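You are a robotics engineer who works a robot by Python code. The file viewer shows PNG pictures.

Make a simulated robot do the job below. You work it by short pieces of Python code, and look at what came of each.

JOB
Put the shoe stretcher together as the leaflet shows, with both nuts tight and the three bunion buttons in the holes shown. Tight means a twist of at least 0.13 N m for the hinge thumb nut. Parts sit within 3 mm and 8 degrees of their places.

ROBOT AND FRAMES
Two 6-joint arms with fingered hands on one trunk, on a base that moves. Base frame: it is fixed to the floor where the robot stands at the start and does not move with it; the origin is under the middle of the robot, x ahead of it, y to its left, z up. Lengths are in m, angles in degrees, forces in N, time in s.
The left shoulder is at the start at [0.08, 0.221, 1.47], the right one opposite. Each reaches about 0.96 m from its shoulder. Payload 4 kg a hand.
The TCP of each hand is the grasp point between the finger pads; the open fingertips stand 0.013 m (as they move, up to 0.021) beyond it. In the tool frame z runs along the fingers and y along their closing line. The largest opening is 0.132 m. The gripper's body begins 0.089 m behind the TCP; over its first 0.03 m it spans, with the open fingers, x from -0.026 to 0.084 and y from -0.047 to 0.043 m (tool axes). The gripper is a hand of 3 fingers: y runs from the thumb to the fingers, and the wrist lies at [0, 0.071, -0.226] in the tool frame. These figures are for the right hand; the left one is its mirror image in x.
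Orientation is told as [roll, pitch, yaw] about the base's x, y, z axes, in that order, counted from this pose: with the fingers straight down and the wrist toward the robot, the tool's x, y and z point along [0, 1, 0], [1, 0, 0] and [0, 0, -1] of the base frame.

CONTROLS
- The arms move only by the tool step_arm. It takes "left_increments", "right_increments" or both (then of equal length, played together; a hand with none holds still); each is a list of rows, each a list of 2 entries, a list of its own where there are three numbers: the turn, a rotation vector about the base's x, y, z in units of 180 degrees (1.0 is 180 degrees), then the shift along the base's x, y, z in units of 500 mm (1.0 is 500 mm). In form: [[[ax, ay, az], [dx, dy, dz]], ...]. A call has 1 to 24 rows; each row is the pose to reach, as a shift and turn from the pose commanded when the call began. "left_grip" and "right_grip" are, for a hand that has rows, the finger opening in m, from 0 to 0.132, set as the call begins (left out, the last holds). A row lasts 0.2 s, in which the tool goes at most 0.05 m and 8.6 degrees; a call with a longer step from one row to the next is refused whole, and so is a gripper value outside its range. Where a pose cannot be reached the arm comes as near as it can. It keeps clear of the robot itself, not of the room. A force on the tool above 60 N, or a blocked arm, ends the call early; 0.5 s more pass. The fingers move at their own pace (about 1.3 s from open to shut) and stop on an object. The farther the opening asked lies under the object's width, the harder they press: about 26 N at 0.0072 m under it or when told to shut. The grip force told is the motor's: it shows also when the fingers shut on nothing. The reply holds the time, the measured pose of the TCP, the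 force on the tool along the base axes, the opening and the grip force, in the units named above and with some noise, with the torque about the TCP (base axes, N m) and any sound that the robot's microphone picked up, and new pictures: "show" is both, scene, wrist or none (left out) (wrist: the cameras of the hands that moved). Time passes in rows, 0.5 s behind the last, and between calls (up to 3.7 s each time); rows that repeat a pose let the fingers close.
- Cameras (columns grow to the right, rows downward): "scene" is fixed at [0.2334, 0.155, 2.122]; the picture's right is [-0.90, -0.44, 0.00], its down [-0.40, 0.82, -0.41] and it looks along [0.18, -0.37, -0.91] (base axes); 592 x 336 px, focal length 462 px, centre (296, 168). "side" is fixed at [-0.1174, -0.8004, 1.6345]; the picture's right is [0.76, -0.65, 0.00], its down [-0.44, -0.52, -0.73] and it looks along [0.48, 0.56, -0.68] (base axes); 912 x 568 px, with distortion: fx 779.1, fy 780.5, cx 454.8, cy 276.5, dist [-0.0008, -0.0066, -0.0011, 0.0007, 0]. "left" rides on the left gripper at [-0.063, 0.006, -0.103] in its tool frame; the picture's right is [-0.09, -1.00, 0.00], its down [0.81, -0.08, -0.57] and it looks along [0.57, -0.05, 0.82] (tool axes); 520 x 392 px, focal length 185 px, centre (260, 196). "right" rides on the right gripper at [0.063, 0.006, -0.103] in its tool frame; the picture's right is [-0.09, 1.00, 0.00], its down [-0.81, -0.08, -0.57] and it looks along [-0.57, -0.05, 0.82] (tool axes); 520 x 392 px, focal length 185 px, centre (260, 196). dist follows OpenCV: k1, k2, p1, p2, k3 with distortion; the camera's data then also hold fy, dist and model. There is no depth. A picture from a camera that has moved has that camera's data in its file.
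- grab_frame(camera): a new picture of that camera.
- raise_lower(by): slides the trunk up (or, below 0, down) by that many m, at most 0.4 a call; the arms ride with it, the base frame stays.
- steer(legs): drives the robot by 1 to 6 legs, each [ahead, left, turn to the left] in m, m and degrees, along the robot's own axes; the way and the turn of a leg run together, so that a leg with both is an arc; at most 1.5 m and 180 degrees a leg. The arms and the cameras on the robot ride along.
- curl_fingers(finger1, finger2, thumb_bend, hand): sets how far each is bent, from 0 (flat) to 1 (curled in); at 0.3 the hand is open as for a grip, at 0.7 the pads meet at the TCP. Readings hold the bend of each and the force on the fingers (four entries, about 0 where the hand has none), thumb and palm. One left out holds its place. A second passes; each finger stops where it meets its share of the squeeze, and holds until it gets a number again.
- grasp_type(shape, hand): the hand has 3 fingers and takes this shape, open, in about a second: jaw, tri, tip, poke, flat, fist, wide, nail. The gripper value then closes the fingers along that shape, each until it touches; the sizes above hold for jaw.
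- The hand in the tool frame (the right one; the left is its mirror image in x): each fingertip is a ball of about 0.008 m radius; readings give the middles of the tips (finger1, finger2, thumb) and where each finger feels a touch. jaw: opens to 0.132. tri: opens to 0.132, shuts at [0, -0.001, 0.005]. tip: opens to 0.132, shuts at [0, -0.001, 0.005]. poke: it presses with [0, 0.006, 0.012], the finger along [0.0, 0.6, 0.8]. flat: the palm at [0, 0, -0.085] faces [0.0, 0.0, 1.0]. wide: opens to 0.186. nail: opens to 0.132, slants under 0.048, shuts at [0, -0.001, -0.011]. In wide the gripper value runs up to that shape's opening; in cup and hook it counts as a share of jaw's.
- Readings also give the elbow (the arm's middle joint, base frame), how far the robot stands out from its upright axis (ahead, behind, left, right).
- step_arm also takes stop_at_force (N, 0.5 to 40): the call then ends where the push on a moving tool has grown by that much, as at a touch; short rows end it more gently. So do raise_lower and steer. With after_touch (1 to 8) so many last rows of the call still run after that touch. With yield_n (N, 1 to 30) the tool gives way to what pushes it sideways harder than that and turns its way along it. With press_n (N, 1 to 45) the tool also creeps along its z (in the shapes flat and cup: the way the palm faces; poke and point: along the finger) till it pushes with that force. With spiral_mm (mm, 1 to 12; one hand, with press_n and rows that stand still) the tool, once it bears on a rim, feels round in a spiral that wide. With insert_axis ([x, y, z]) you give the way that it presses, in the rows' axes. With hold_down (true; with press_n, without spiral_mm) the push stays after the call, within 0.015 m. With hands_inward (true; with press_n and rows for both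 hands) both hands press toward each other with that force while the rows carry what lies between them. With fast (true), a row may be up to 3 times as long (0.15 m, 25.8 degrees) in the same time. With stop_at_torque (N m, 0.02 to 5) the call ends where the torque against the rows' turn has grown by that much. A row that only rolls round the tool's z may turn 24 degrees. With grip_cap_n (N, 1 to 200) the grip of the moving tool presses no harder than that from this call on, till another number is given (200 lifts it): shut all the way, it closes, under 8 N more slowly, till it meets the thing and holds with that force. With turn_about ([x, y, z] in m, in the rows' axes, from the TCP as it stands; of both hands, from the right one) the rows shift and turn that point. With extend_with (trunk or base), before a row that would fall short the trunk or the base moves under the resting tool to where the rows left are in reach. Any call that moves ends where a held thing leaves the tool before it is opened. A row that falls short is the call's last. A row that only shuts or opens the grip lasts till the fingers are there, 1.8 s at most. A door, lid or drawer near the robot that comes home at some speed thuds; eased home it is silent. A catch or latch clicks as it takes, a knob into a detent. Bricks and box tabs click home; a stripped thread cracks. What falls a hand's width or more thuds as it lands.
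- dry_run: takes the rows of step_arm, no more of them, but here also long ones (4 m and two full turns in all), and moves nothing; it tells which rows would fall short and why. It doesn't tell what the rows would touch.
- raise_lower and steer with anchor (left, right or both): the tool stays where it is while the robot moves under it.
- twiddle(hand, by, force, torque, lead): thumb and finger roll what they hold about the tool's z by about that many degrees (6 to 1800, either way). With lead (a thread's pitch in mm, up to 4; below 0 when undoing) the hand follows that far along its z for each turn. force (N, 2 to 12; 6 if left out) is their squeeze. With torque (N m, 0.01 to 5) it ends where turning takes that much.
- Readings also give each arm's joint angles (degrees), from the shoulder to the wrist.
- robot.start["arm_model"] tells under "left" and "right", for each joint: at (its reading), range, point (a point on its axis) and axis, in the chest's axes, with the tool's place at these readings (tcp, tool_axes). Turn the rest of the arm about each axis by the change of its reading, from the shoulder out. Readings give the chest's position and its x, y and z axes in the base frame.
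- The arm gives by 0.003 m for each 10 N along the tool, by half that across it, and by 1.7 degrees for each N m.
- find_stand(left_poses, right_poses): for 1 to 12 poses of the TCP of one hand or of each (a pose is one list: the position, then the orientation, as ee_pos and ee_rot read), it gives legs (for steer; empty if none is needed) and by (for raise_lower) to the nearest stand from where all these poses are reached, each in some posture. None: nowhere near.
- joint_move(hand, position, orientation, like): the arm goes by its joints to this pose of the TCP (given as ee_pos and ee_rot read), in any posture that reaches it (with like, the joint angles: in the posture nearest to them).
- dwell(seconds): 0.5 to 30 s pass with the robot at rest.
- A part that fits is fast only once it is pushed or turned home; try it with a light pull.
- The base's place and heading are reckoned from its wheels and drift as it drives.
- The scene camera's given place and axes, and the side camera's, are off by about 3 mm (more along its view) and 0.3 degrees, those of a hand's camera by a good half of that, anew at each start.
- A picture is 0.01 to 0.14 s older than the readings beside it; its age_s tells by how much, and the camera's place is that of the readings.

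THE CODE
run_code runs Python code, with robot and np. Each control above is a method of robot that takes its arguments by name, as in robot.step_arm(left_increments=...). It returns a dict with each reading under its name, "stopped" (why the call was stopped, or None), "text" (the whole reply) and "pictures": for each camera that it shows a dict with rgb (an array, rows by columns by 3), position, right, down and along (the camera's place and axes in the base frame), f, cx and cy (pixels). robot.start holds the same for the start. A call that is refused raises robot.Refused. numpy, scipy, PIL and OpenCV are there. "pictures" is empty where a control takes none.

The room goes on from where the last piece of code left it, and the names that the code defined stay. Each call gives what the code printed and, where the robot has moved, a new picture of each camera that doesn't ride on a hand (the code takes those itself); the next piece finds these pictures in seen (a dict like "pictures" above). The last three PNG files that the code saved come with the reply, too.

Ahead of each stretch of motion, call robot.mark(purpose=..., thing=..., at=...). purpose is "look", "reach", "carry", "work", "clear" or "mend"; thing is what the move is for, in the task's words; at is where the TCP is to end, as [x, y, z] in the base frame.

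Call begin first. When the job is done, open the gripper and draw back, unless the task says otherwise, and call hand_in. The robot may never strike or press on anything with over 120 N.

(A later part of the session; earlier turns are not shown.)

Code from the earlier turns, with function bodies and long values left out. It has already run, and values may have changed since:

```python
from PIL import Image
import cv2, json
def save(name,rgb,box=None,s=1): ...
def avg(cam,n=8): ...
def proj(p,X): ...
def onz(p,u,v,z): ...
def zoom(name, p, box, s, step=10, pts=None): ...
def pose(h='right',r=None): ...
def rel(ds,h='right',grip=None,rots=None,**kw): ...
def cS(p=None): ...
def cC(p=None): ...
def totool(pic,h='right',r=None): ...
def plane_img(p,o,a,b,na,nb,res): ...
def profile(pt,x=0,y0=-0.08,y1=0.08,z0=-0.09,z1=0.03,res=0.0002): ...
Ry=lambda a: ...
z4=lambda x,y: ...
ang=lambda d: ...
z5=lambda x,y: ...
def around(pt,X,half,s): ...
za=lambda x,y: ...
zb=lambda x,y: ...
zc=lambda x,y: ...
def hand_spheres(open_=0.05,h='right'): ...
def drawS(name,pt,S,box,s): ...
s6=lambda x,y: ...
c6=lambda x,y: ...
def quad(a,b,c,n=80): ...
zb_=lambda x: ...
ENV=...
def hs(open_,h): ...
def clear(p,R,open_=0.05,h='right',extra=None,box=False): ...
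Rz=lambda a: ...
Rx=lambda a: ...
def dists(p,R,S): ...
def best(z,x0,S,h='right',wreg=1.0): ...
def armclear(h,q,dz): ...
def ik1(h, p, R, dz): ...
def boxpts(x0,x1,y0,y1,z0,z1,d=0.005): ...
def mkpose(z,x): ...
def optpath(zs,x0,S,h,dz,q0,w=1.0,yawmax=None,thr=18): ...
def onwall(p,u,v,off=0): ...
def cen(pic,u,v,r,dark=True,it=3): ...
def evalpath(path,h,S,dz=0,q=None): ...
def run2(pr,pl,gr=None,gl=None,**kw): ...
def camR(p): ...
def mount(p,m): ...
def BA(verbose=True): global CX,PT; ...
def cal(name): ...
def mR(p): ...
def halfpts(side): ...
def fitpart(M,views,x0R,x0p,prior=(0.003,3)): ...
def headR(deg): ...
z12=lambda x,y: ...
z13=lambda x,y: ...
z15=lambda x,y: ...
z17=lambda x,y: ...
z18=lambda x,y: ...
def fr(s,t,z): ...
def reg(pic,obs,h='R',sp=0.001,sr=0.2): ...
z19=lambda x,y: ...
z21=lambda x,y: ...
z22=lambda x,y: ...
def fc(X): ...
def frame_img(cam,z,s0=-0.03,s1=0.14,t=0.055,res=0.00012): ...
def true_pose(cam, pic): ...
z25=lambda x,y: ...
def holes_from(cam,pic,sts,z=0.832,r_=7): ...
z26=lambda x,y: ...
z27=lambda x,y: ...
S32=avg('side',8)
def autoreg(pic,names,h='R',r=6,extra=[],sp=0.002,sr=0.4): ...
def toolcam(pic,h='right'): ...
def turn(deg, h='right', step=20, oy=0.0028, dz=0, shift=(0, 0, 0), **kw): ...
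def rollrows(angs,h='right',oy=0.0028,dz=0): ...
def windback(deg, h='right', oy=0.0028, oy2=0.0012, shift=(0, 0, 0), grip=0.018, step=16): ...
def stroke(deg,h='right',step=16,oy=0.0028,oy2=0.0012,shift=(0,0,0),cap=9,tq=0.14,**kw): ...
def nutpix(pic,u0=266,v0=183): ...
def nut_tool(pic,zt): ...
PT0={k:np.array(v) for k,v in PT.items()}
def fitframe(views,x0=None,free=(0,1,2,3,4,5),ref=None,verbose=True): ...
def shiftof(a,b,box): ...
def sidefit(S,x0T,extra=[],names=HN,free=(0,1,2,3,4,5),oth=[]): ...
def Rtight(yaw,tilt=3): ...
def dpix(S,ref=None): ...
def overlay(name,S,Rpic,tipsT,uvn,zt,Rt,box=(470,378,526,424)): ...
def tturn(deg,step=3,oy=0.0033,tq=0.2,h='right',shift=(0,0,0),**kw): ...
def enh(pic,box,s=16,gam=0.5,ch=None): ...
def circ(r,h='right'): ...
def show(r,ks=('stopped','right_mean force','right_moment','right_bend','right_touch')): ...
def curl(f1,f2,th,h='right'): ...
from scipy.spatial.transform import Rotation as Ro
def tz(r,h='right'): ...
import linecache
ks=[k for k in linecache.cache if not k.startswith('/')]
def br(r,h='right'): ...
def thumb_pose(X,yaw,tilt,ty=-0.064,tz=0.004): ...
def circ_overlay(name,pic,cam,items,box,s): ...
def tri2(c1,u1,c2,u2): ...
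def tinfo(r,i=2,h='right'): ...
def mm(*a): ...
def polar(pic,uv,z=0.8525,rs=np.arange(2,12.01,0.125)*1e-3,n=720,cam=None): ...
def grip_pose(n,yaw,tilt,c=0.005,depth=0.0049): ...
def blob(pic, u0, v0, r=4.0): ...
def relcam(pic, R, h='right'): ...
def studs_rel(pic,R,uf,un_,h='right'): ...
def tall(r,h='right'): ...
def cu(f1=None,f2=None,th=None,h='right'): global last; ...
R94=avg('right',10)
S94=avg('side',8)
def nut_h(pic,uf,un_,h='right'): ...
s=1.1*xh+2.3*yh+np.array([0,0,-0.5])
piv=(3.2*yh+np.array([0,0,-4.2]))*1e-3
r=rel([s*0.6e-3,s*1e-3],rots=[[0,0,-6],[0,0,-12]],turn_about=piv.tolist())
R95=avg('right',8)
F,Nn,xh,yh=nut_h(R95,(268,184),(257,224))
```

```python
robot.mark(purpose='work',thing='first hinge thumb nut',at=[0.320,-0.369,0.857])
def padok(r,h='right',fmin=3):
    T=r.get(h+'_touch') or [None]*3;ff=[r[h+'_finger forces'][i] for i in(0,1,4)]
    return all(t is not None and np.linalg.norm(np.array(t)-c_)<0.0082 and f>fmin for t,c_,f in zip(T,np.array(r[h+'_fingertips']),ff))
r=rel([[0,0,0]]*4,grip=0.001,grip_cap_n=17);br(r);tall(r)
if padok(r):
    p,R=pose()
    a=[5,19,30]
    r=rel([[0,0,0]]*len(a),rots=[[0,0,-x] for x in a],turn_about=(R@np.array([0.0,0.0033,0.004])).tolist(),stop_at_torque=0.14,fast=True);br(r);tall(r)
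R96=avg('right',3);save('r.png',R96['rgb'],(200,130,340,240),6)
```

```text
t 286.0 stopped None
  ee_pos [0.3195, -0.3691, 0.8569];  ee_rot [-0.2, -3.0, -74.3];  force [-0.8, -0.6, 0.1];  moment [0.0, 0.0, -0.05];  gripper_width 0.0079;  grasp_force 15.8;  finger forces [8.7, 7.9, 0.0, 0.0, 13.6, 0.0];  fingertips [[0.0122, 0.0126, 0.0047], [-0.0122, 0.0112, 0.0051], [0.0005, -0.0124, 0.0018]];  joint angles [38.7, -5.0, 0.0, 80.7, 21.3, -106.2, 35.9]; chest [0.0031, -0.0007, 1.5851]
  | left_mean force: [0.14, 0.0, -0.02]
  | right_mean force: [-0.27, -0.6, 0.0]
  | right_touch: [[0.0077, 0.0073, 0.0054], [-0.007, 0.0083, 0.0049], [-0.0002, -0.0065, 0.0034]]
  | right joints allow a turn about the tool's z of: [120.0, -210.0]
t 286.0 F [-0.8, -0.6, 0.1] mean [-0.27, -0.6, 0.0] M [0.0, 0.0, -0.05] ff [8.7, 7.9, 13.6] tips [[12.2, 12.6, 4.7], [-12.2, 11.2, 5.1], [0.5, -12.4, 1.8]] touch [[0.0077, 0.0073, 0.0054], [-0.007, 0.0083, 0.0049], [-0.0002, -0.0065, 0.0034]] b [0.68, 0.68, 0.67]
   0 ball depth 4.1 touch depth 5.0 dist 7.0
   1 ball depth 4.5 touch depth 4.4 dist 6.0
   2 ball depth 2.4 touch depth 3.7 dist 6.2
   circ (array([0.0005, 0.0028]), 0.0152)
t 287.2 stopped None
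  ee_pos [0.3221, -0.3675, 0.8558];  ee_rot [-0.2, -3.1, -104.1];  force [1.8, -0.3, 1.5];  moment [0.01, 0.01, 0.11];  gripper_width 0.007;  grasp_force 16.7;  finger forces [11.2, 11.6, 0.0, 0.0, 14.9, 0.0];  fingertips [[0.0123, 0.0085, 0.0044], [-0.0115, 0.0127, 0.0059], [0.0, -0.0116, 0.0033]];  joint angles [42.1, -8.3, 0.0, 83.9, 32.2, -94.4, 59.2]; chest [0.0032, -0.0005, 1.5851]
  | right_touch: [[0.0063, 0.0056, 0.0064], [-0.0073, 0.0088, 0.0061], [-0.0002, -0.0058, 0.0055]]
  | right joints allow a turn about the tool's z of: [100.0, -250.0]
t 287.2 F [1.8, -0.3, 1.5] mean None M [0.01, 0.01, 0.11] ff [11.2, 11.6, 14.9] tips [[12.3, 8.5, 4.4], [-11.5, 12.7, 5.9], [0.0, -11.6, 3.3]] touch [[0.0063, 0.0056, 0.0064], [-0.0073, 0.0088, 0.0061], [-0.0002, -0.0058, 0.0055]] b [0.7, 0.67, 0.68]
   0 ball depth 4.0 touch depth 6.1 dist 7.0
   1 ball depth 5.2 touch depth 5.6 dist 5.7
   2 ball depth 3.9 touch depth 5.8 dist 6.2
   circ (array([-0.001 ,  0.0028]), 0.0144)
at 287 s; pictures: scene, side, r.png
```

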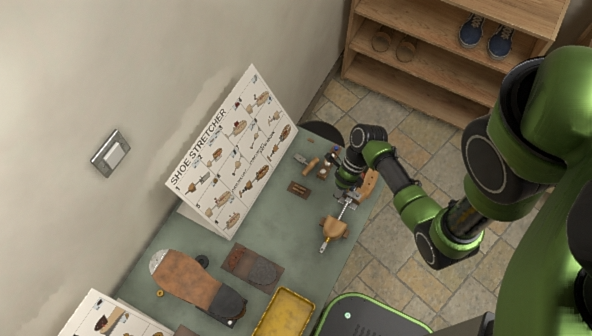

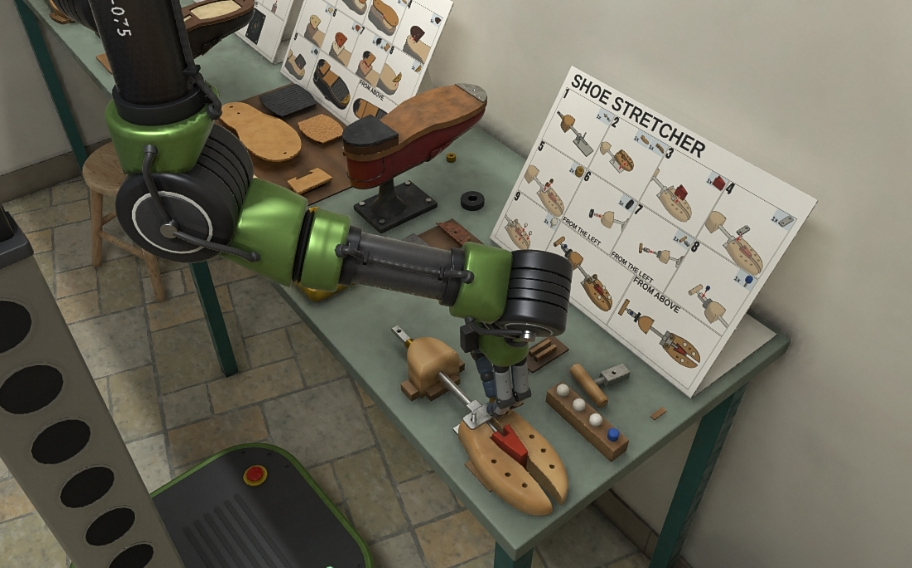

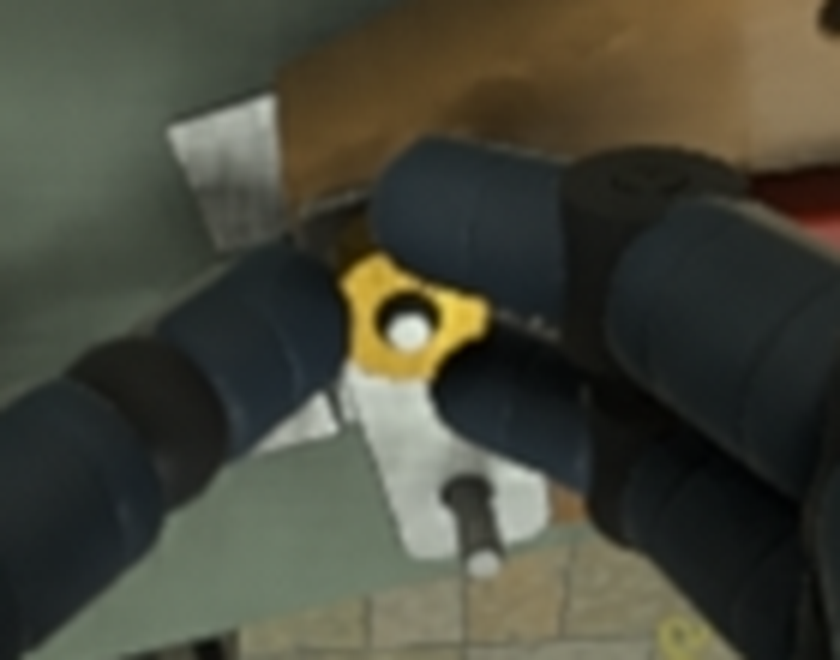

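```python
p,R=pose()
a=[5,16,25]
r=rel([[0,0,-0.0003]]*len(a),rots=[[0,0,-x] for x in a],turn_about=(R@np.array([-0.001,0.003,0.004])).tolist(),stop_at_torque=0.09,fast=True,grip_cap_n=19);br(r);tall(r)
R97=avg('right',3);save('r.png',R97['rgb'],(200,130,340,240),6)
```

```text
t 288.4 stopped None
  ee_pos [0.3249, -0.3684, 0.8609];  ee_rot [-0.3, -2.8, -129.2];  force [2.5, 1.0, 9.5];  moment [0.11, 0.0, 0.06];  gripper_width 0.0057;  grasp_force 16.7;  finger forces [12.9, 14.3, 0.0, 0.0, 24.2, 0.0];  fingertips [[0.0121, 0.003, 0.0026], [-0.0116, 0.0128, 0.006], [0.0005, -0.0063, -0.0002]];  joint angles [43.6, -11.6, 0.0, 87.4, 37.5, -81.5, 78.1]; chest [0.0019, 0.0004, 1.5846]
  | right_touch: [[0.0075, 0.0062, 0.0086], [-0.0079, 0.0092, 0.0094], [-0.0009, -0.0055, 0.0092]]
  | right joints allow a turn about the tool's z of: [70.0, -270.0]
t 288.4 F [2.5, 1.0, 9.5] mean None M [0.11, 0.0, 0.06] ff [12.9, 14.3, 24.2] tips [[12.1, 3.0, 2.6], [-11.6, 12.8, 6.0], [0.5, -6.3, -0.2]] touch [[0.0075, 0.0062, 0.0086], [-0.0079, 0.0092, 0.0094], [-0.0009, -0.0055, 0.0092]] b [0.72, 0.67, 0.79]
   0 ball depth 2.5 touch depth 8.3 dist 8.2
   1 ball depth 5.3 touch depth 8.9 dist 6.2
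   2 ball depth 0.1 touch depth 9.5 dist 9.5
   circ (array([-0.0003,  0.0066]), 0.0129)
at 288 s; pictures: scene, side, r.png
```

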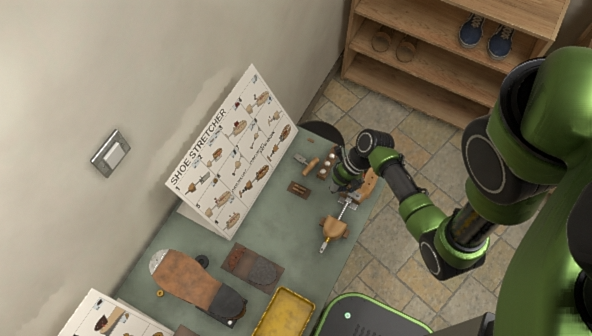

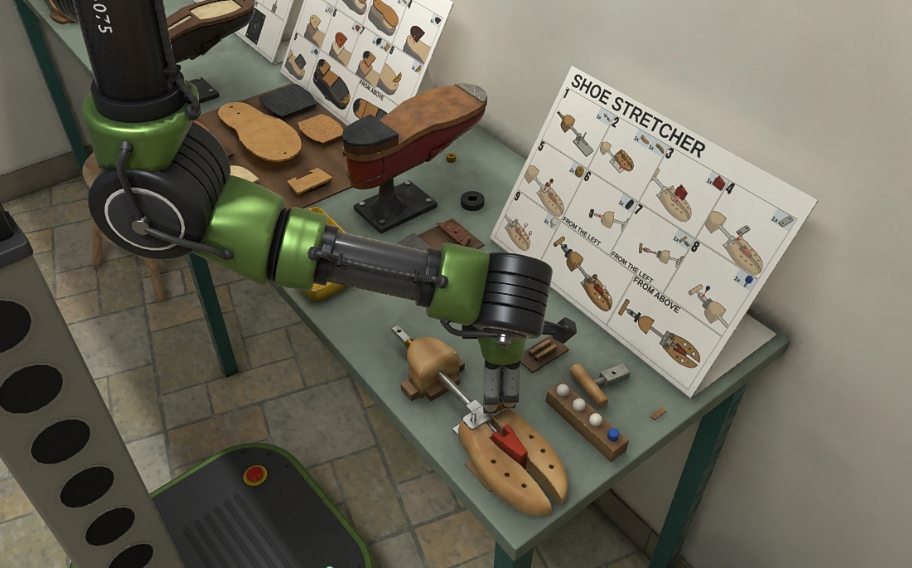

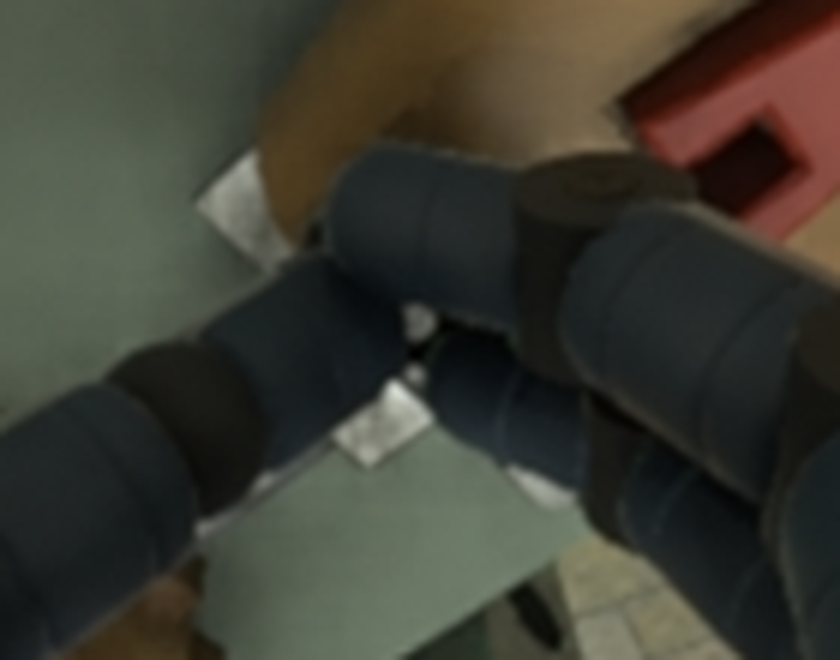

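```python
p,R=pose()
Rc=Rtight(-129.2,3.0)
Rt=Rtight(-81,6.5)
dv=np.degrees(Ro.from_matrix(Rt@Rc.T).as_rotvec());print(dv)
k=[0,0,0.12,0.28,0.45,0.62,0.79,0.93,1];z=[3,5,5,5,5,5,4.5,3.5,2.5]
r=rel([mm(0,0,b) for b in z],rots=[dv*a for a in k],turn_about=(Rc@np.array([-0.001,0.003,0.004])).tolist(),grip=0.025);br(r)
R98=avg('right',8);save('r.png',R98['rgb'],(200,130,340,240),6)
```

```text
[-3.4809  0.9392 48.1846]
t 290.8 stopped None
  ee_pos [0.3212, -0.3688, 0.8589];  ee_rot [-0.1, -6.4, -80.7];  force [0.2, 0.4, -0.4];  moment [-0.01, -0.02, 0.0];  gripper_width 0.0245;  grasp_force 0.1;  finger forces [0.0, 0.1, 0.0, 0.0, 0.0, 0.0];  fingertips [[0.0124, 0.021, 0.0061], [-0.0115, 0.0208, 0.005], [-0.0004, -0.0208, 0.0045]];  joint angles [37.9, -7.6, 0.0, 84.1, 22.6, -101.5, 42.5]; chest [0.0029, -0.0003, 1.5846]
  | right joints allow a turn about the tool's z of: [110.0, -220.0]
t 290.8 F [0.2, 0.4, -0.4] mean None M [-0.01, -0.02, 0.0] ff [0.0, 0.1, 0.0] tips [[12.4, 21.0, 6.1], [-11.5, 20.8, 5.0], [-0.4, -20.8, 4.5]] touch None b [0.62, 0.62, 0.63]
at 291 s; pictures: scene, side, r.png
```

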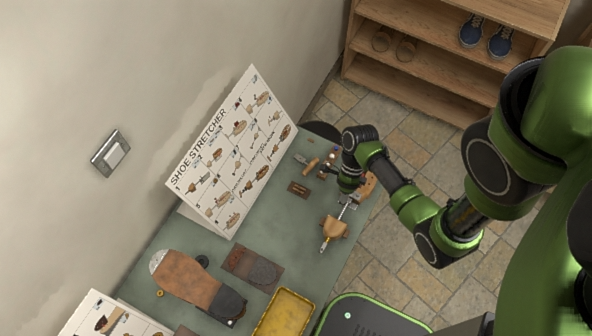

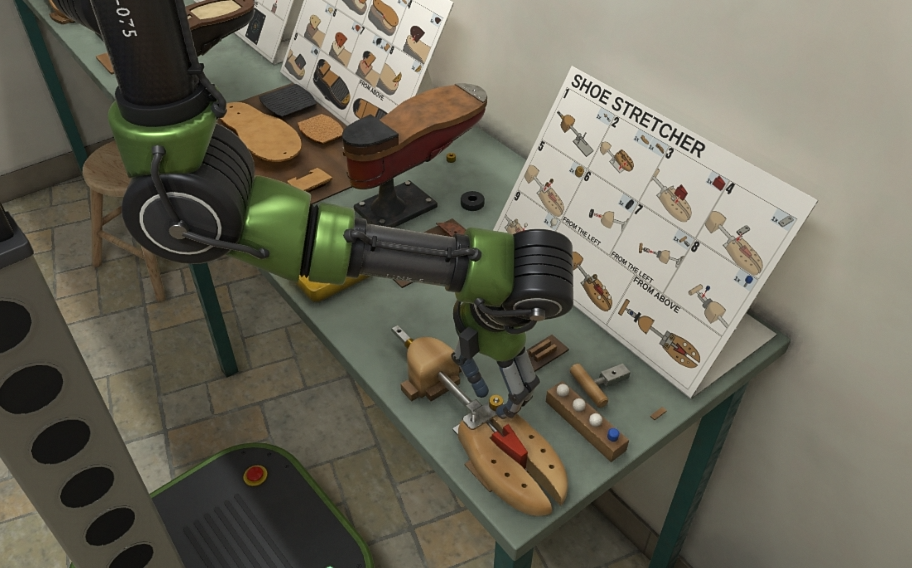

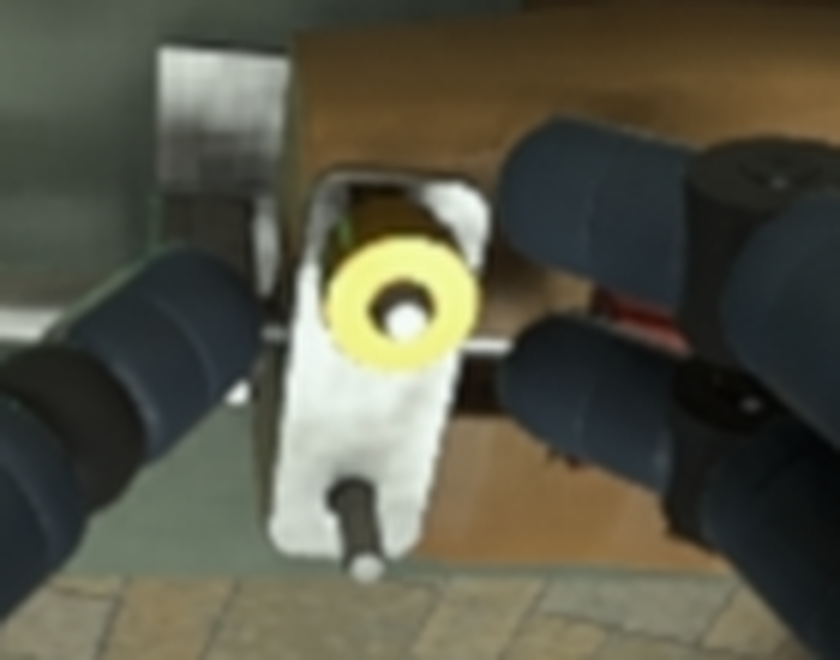

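```python
F,Nn,xh,yh=nut_h(R98,(267.6,183.3),(261,224.5));print(nutpix(R98))
```

```text
px [267.8 184. ] [261.2 224.8] far stud x -0.6 y 3.4 depth 1.5 | near stud x -36.0 y -4.2
[267.1352 181.8161]
at 291 s; pictures: none, as the robot has not moved
```

```python
s=-1.0*xh*1e-3
r=rel([s*0.7+mm(0,0,-1.6),s+mm(0,0,-2.6)])
R99=avg('right',6);F,Nn,xh,yh=nut_h(R99,(267.6,184),(261,225))
r=rel([[0,0,0]]*4,grip=0.001,grip_cap_n=22);br(r);tall(r)
if padok(r):
    p,R=pose()
    a=[7,25,25,25]
    r=rel([[0,0,-0.0006]]*len(a),rots=[[0,0,-x] for x in a],turn_about=(R@np.array([0.0,0.0031,0.004])).tolist(),stop_at_torque=0.16,fast=True);br(r);tall(r)
R96=avg('right',3);save('r.png',R96['rgb'],(200,130,340,240),6)
```

```text
t 291.4 stopped None
  ee_pos [0.3194, -0.3656, 0.857];  ee_rot [-0.1, -6.4, -80.8];  force [-0.3, 0.4, 0.6];  moment [0.01, 0.0, 0.03];  gripper_width 0.0245;  grasp_force 0.1;  finger forces [0.0, 0.1, 0.1, 0.0, 0.0, 0.0];  fingertips [[0.0124, 0.021, 0.0061], [-0.0115, 0.0208, 0.005], [-0.0004, -0.0208, 0.0045]];  joint angles [37.9, -7.6, 0.0, 83.8, 22.6, -101.1, 42.4]; chest [0.0028, -0.0003, 1.5846]
  | right joints allow a turn about the tool's z of: [110.0, -220.0]
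px [270.  184.4] [263.  225.6] far stud x -0.1 y 4.6 depth -0.1 | near stud x -35.5 y -3.0
t 293.2 stopped None
  ee_pos [0.3196, -0.3669, 0.8556];  ee_rot [-0.1, -6.4, -80.8];  force [0.0, 2.3, 1.1];  moment [0.01, -0.02, 0.01];  gripper_width 0.0079;  grasp_force 22.3;  finger forces [14.0, 10.8, 0.0, 0.0, 20.8, 0.0];  fingertips [[0.012, 0.0117, 0.0047], [-0.0112, 0.0113, 0.0041], [0.0004, -0.0096, 0.003]];  joint angles [38.0, -7.7, 0.0, 83.6, 22.6, -101.0, 42.3]; chest [0.003, -0.0002, 1.5846]
  | left_mean force: [0.0, 0.33, -0.04]
  | right_mean force: [-0.23, 0.42, 0.01]
  | right_touch: [[0.008, 0.0088, 0.0049], [-0.0071, 0.0085, 0.004], [0.0011, -0.0046, 0.0049]]
  | right joints allow a turn about the tool's z of: [110.0, -220.0]
t 293.2 F [0.0, 2.3, 1.1] mean [-0.23, 0.42, 0.01] M [0.01, -0.02, 0.01] ff [14.0, 10.8, 20.8] tips [[12.0, 11.7, 4.7], [-11.2, 11.3, 4.1], [0.4, -9.6, 3.0]] touch [[0.008, 0.0088, 0.0049], [-0.0071, 0.0085, 0.004], [0.0011, -0.0046, 0.0049]] b [0.67, 0.68, 0.68]
   0 ball depth 3.4 touch depth 3.9 dist 4.9
   1 ball depth 2.8 touch depth 3.0 dist 5.0
   2 ball depth 4.1 touch depth 5.4 dist 5.4
   circ (array([0.0005, 0.0041]), 0.0137)
t 294.1 stopped None
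  ee_pos [0.3226, -0.3673, 0.8556];  ee_rot [-0.3, -6.4, -105.9];  force [3.0, 2.2, 0.2];  moment [0.0, 0.04, 0.13];  gripper_width 0.0076;  grasp_force 21.5;  finger forces [14.7, 12.6, 0.2, 0.0, 21.6, 0.0];  fingertips [[0.012, 0.0083, 0.0037], [-0.0115, 0.0132, 0.0049], [0.0004, -0.0096, 0.003]];  joint angles [39.8, -9.5, 0.0, 85.4, 30.3, -91.0, 62.5]; chest [0.0027, 0.0008, 1.5838]
  | left_mean force: [0.24, 0.09, -0.06]
  | right_mean force: [3.24, 2.04, -0.1]
  | right_touch: [[0.0077, 0.0074, 0.0044], [-0.0076, 0.0082, 0.0055], [0.0001, -0.0049, 0.0038]]
  | right joints allow a turn about the tool's z of: [90.0, -250.0]
t 294.1 F [3.0, 2.2, 0.2] mean [3.24, 2.04, -0.1] M [0.0, 0.04, 0.13] ff [14.7, 12.6, 21.6] tips [[12.0, 8.3, 3.7], [-11.5, 13.2, 4.9], [0.4, -9.6, 3.0]] touch [[0.0077, 0.0074, 0.0044], [-0.0076, 0.0082, 0.0055], [0.0001, -0.0049, 0.0038]] b [0.7, 0.67, 0.68]
   0 ball depth 2.8 touch depth 3.6 dist 4.4
   1 ball depth 3.3 touch depth 4.5 dist 6.4
   2 ball depth 4.1 touch depth 4.3 dist 4.8
   circ (array([-0.0011,  0.0041]), 0.0138)
at 294 s; pictures: scene, side, r.png
```

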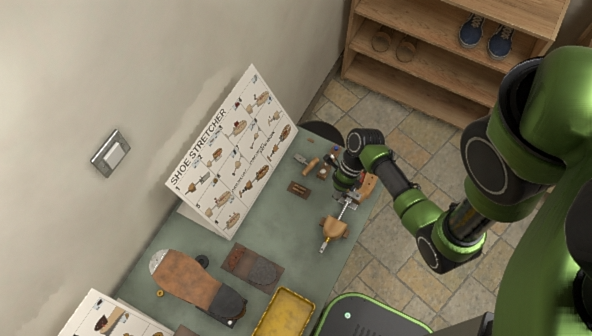

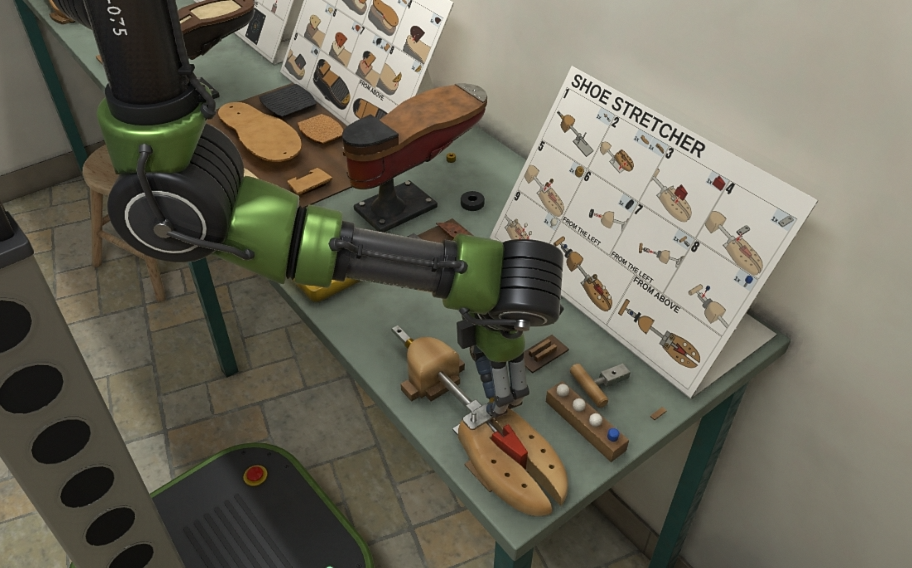

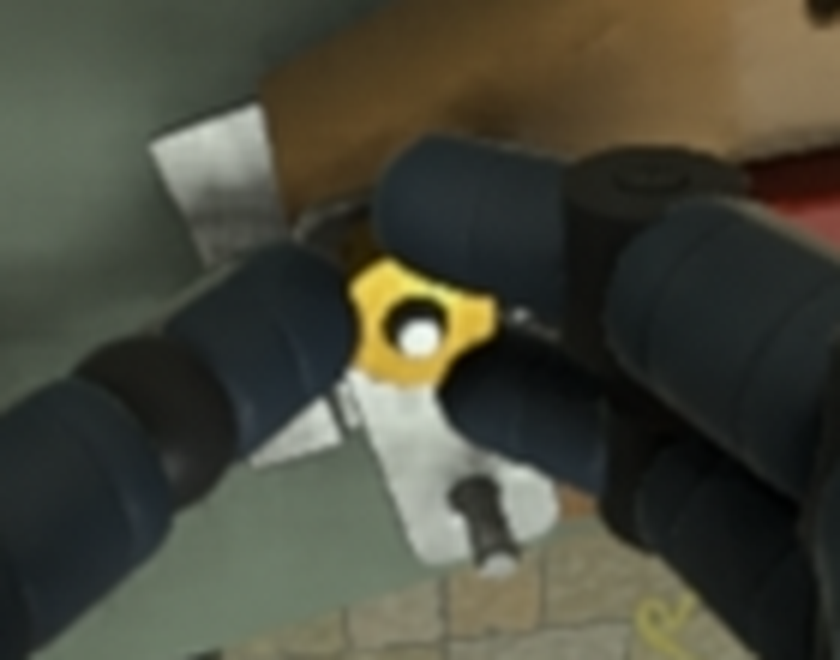

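```python
p,R=pose()
a=[0,0,12,12]
r=rel([[0,0,0.0]]*len(a),rots=[[0,0,-x] for x in a],turn_about=(R@np.array([-0.0015,0.004,0.004])).tolist(),fast=True,grip_cap_n=26);br(r);tall(r)
R96=avg('right',3);save('r.png',R96['rgb'],(200,130,340,240),6)
```

```text
t 295.5 stopped None
  ee_pos [0.323, -0.3688, 0.8553];  ee_rot [-0.2, -6.5, -117.7];  force [3.1, 2.5, -0.3];  moment [-0.01, 0.01, 0.22];  gripper_width 0.0072;  grasp_force 25.3;  finger forces [17.8, 16.0, 0.1, 0.1, 26.5, 0.0];  fingertips [[0.0112, 0.0066, 0.0034], [-0.0117, 0.0138, 0.0053], [0.0004, -0.0096, 0.003]];  joint angles [40.3, -10.8, 0.0, 86.6, 32.8, -85.1, 71.8]; chest [0.0025, 0.0009, 1.5838]
  | right_touch: [[0.0057, 0.0074, 0.0054], [-0.0088, 0.0098, 0.0053], [-0.0005, -0.0044, 0.0027]]
  | right joints allow a turn about the tool's z of: [80.0, -270.0]
t 295.5 F [3.1, 2.5, -0.3] mean None M [-0.01, 0.01, 0.22] ff [17.8, 16.0, 26.5] tips [[11.2, 6.6, 3.4], [-11.7, 13.8, 5.3], [0.4, -9.6, 3.0]] touch [[0.0057, 0.0074, 0.0054], [-0.0088, 0.0098, 0.0053], [-0.0005, -0.0044, 0.0027]] b [0.71, 0.66, 0.68]
   0 ball depth 2.7 touch depth 4.5 dist 5.9
   1 ball depth 3.7 touch depth 4.1 dist 4.9
   2 ball depth 4.1 touch depth 3.2 dist 5.3
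   circ (array([-0.0022,  0.0039]), 0.0137)
at 295 s; pictures: scene, side, r.png
```

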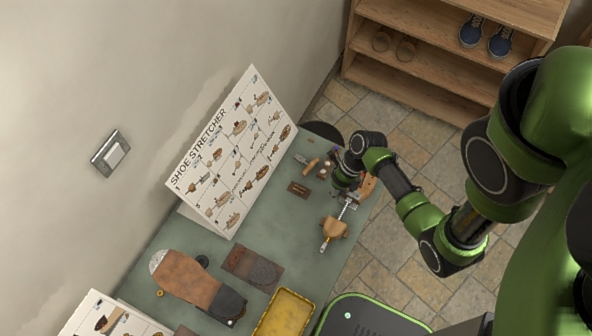

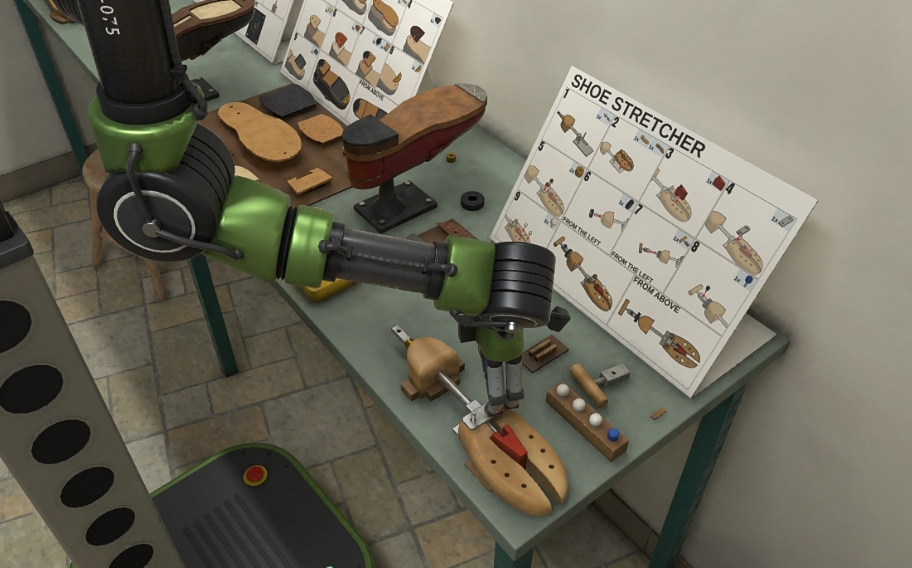

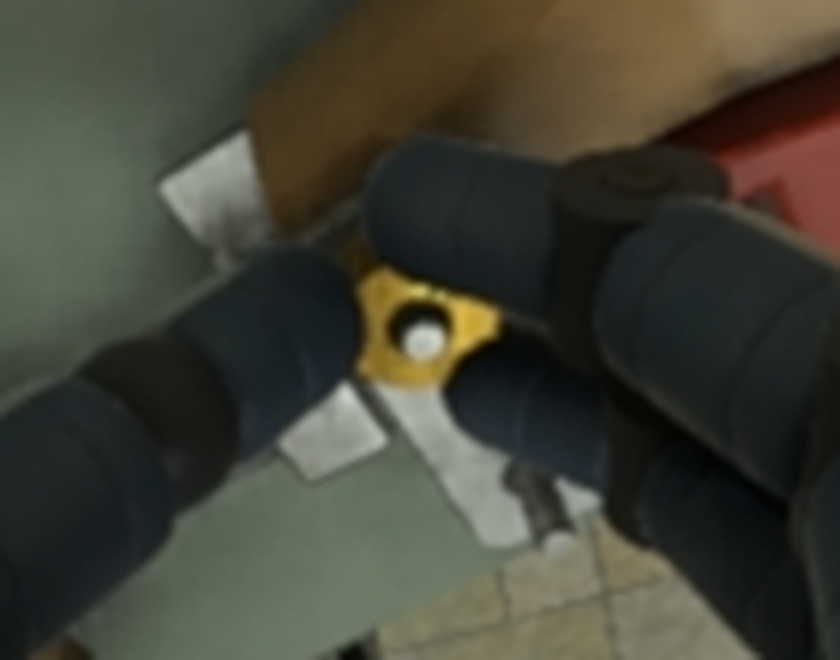

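```python
r=robot.dwell(seconds=0.5);last=r;br(r);tall(r);print([l for l in r['text'].split('\n') if 'sound' in l or 'heard' in l])
```

```text
t 296.0 F [2.8, 2.0, -0.4] mean [3.16, 1.54, -0.11] M [-0.03, 0.01, 0.16] ff [17.1, 16.2, 25.7] tips [[11.2, 6.6, 3.4], [-11.7, 13.8, 5.3], [0.4, -9.6, 3.0]] touch [[0.0058, 0.007, 0.005], [-0.0091, 0.0104, 0.0052], [0.0002, -0.0048, 0.0026]] b [0.71, 0.66, 0.68]
   0 ball depth 2.7 touch depth 4.2 dist 5.6
   1 ball depth 3.7 touch depth 4.0 dist 4.3
   2 ball depth 4.1 touch depth 3.1 dist 4.8
   circ (array([-0.0022,  0.0039]), 0.0137)
[]
at 296 s; pictures: scene, side
```

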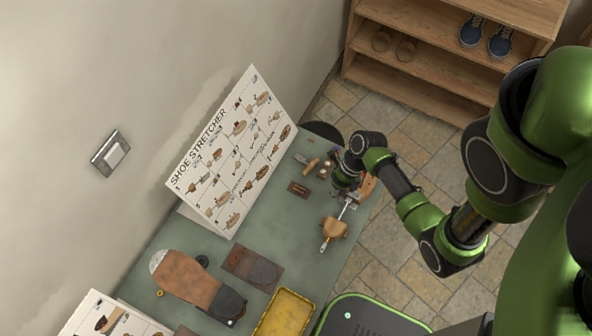

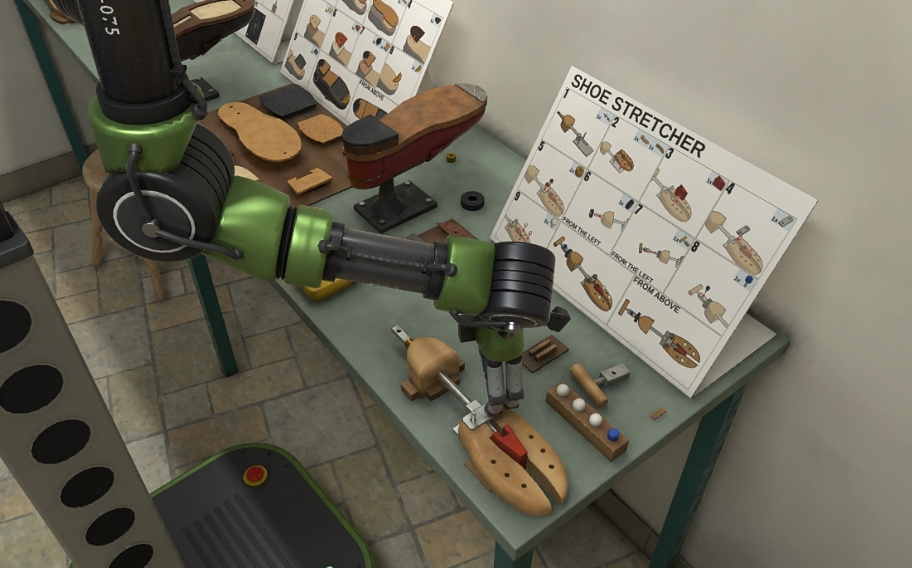

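```python
robot.mark(purpose='clear',thing='first hinge thumb nut',at=[0.305,-0.41,0.905])
r=rel([mm(0,0,0)]*2+[mm(0,0,5),mm(-1,-2,17),mm(-6,-14,33),mm(-13,-29,45),mm(-17,-38,50)],rots=[[0,0,0]]*3+[[0,0,4],[0,0,12],[0,0,20],[0,0,26]],grip=0.026,grip_cap_n=200);br(r)
R100=avg('right',12);S100=avg('side',12)
save('r.png',R100['rgb'],(60,20,460,260),2.6)
zoom('s.png',S100,(385,315,590,525),4.5,step=10)
```

```text
t 298.7 stopped None
  ee_pos [0.3034, -0.407, 0.9053];  ee_rot [-0.1, -6.7, -91.8];  force [0.7, 0.4, 0.3];  moment [0.0, -0.01, -0.01];  gripper_width 0.0253;  grasp_force 0.0;  finger forces [0.0, 0.1, 0.0, 0.0, 0.0, 0.0];  fingertips [[0.0118, 0.0216, 0.0047], [-0.0126, 0.0208, 0.0053], [-0.0004, -0.0241, 0.0049]];  joint angles [46.1, -8.5, 0.0, 93.1, 24.4, -107.6, 48.5]; chest [0.0027, -0.001, 1.5852]
  | right joints allow a turn about the tool's z of: [120.0, -20.0]
t 298.7 F [0.7, 0.4, 0.3] mean None M [0.0, -0.01, -0.01] ff [0.0, 0.1, 0.0] tips [[11.8, 21.6, 4.7], [-12.6, 20.8, 5.3], [-0.4, -24.1, 4.9]] touch None b [0.62, 0.62, 0.62]
at 299 s; pictures: scene, side, r.png, s.png
```

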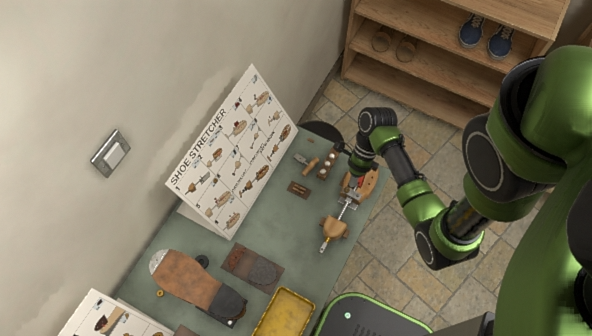

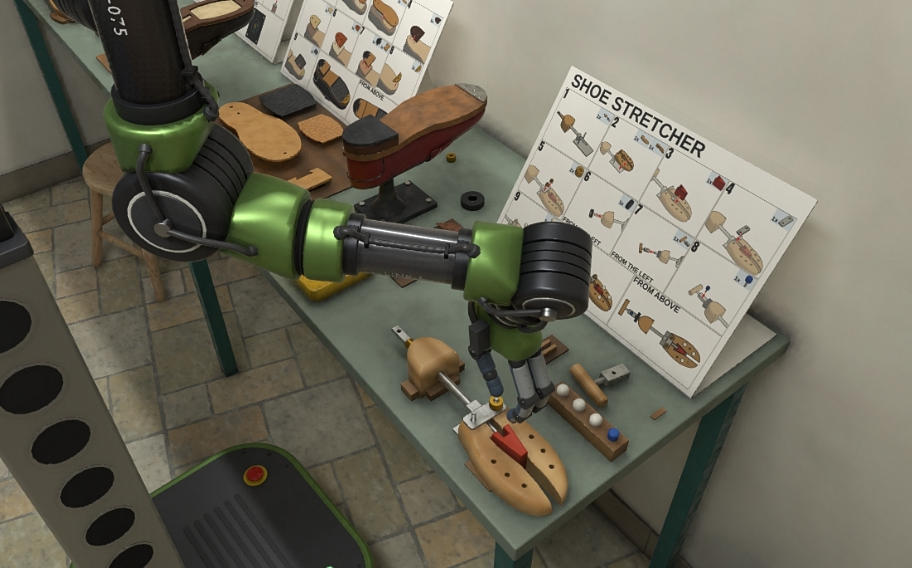

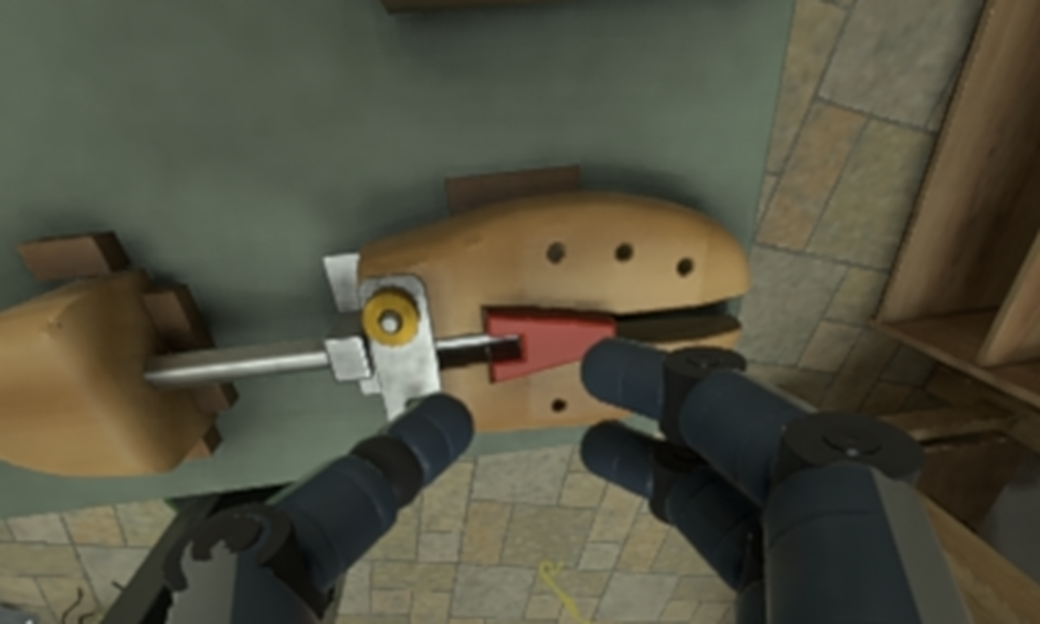

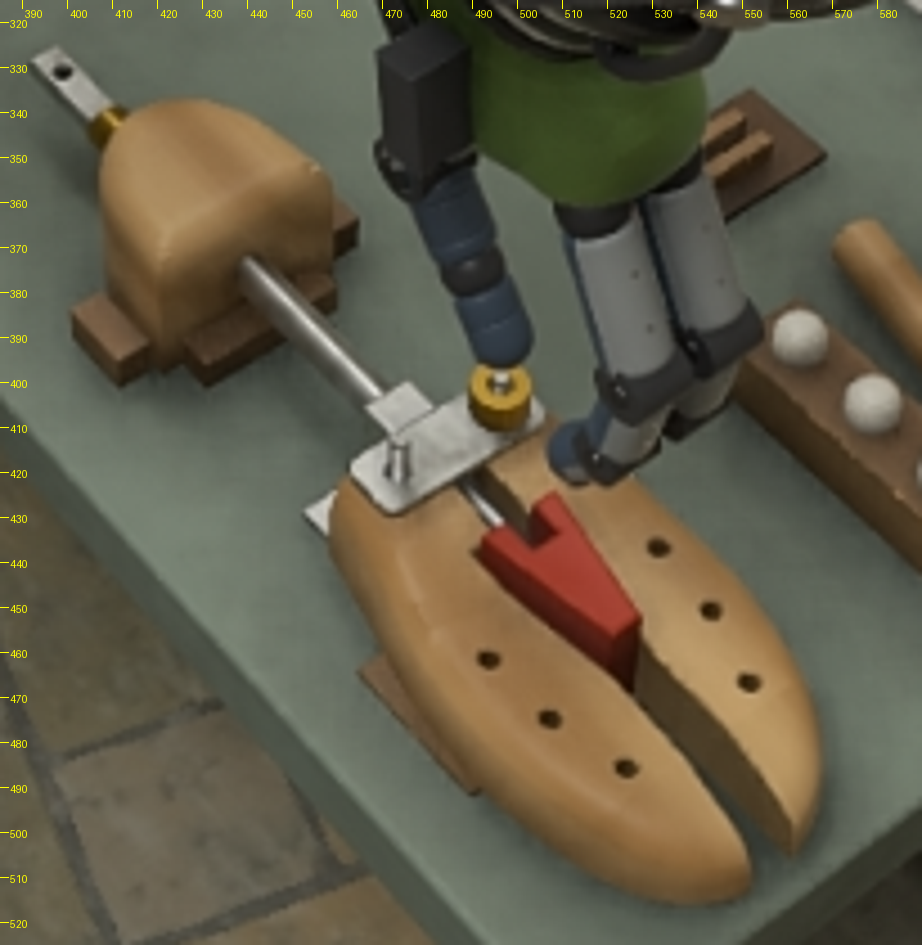

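```python
c=cS(S100)
g0={'tang':(399,331),'hA1':(493.7,461.5),'hA2':(507.2,474.8),'hA3':(524.2,485.8),'hB1':(531.3,436.6),'hB2':(542.9,450.5),'hB3':(551.6,466.5)}
def worldpts(S,g):
    out={}
    for n,uv in g.items():
        r_=4 if n!='tang' else 3.5
        u=cen(S,*uv,r_);u=cen(S,*u,r_);out[n]=onz(cS(S),*u,PT0[n][2])
    return out
W1=worldpts(S100,g0);W0=worldpts(S32,{n:proj(c,PT0[n]) for n in g0})
for n in g0: print(n,(W1[n]*1e3).round(1),((W1[n]-W0[n])*1e3).round(1),((W0[n]-PT0[n])*1e3).round(1))
box=(448,392,510,440)
a=cv2.resize(S100['rgb'][box[1]:box[3],box[0]:box[2]].astype(np.uint8),None,fx=10,fy=10,interpolation=cv2.INTER_CUBIC)
b=cv2.resize(S32['rgb'][box[1]:box[3],box[0]:box[2]].astype(np.uint8),None,fx=10,fy=10,interpolation=cv2.INTER_CUBIC)
Image.fromarray(np.hstack([b,a])).save('c.png')
```

```text
tang [ 311.9 -181.6  831. ] [ 1.  -0.3  0. ] [-0.7 -2.3  0. ]
hA1 [ 268.2 -425.6  832. ] [-3.9  0.3  0. ] [-0.5 -0.1  0. ]
hA2 [ 268.  -449.5  832. ] [-5.5  0.5  0. ] [-0.4 -0.   0. ]
hA3 [ 273.1 -473.   832. ] [-6.8  0.1  0. ] [-0.5  0.1  0. ]
hB1 [ 328.  -429.3  832. ] [-0.8 -0.7  0. ] [-0.8 -0.4  0. ]
hB2 [ 324.5 -453.   832. ] [-1.  -0.7  0. ] [-0.7 -0.   0. ]
hB3 [ 316.1 -475.6  832. ] [-1.4 -0.8  0. ] [-0.8  0.3  0. ]
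at 299 s; pictures: c.png
```

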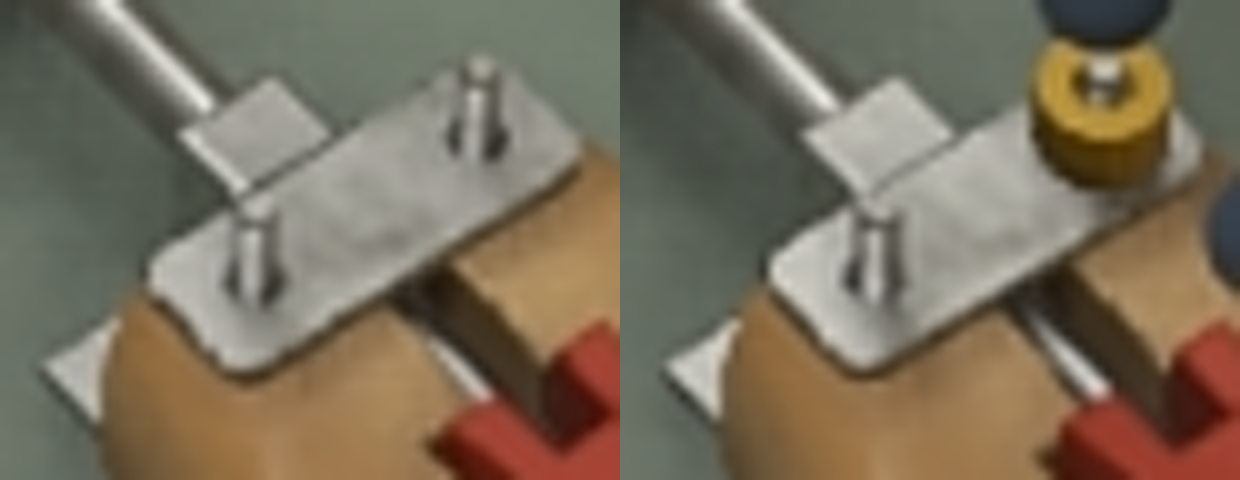

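```python
print({k:(v if np.size(v)<30 else np.shape(v)) for k,v in ENV.items()} if isinstance(ENV,dict) else type(ENV))
save('s.png',S100['rgb'],(230,40,560,290),3.2)
Cc=avg('scene',10)
save('c.png',Cc['rgb'],(20,190,300,336),4)
```

```text
{'shoe': (41488, 3), 'leaf1': (14400, 3), 'leaf2': (14400, 3), 'low': (14798, 3), 'switch': (684, 3)}
at 299 s; pictures: s.png, c.png
```

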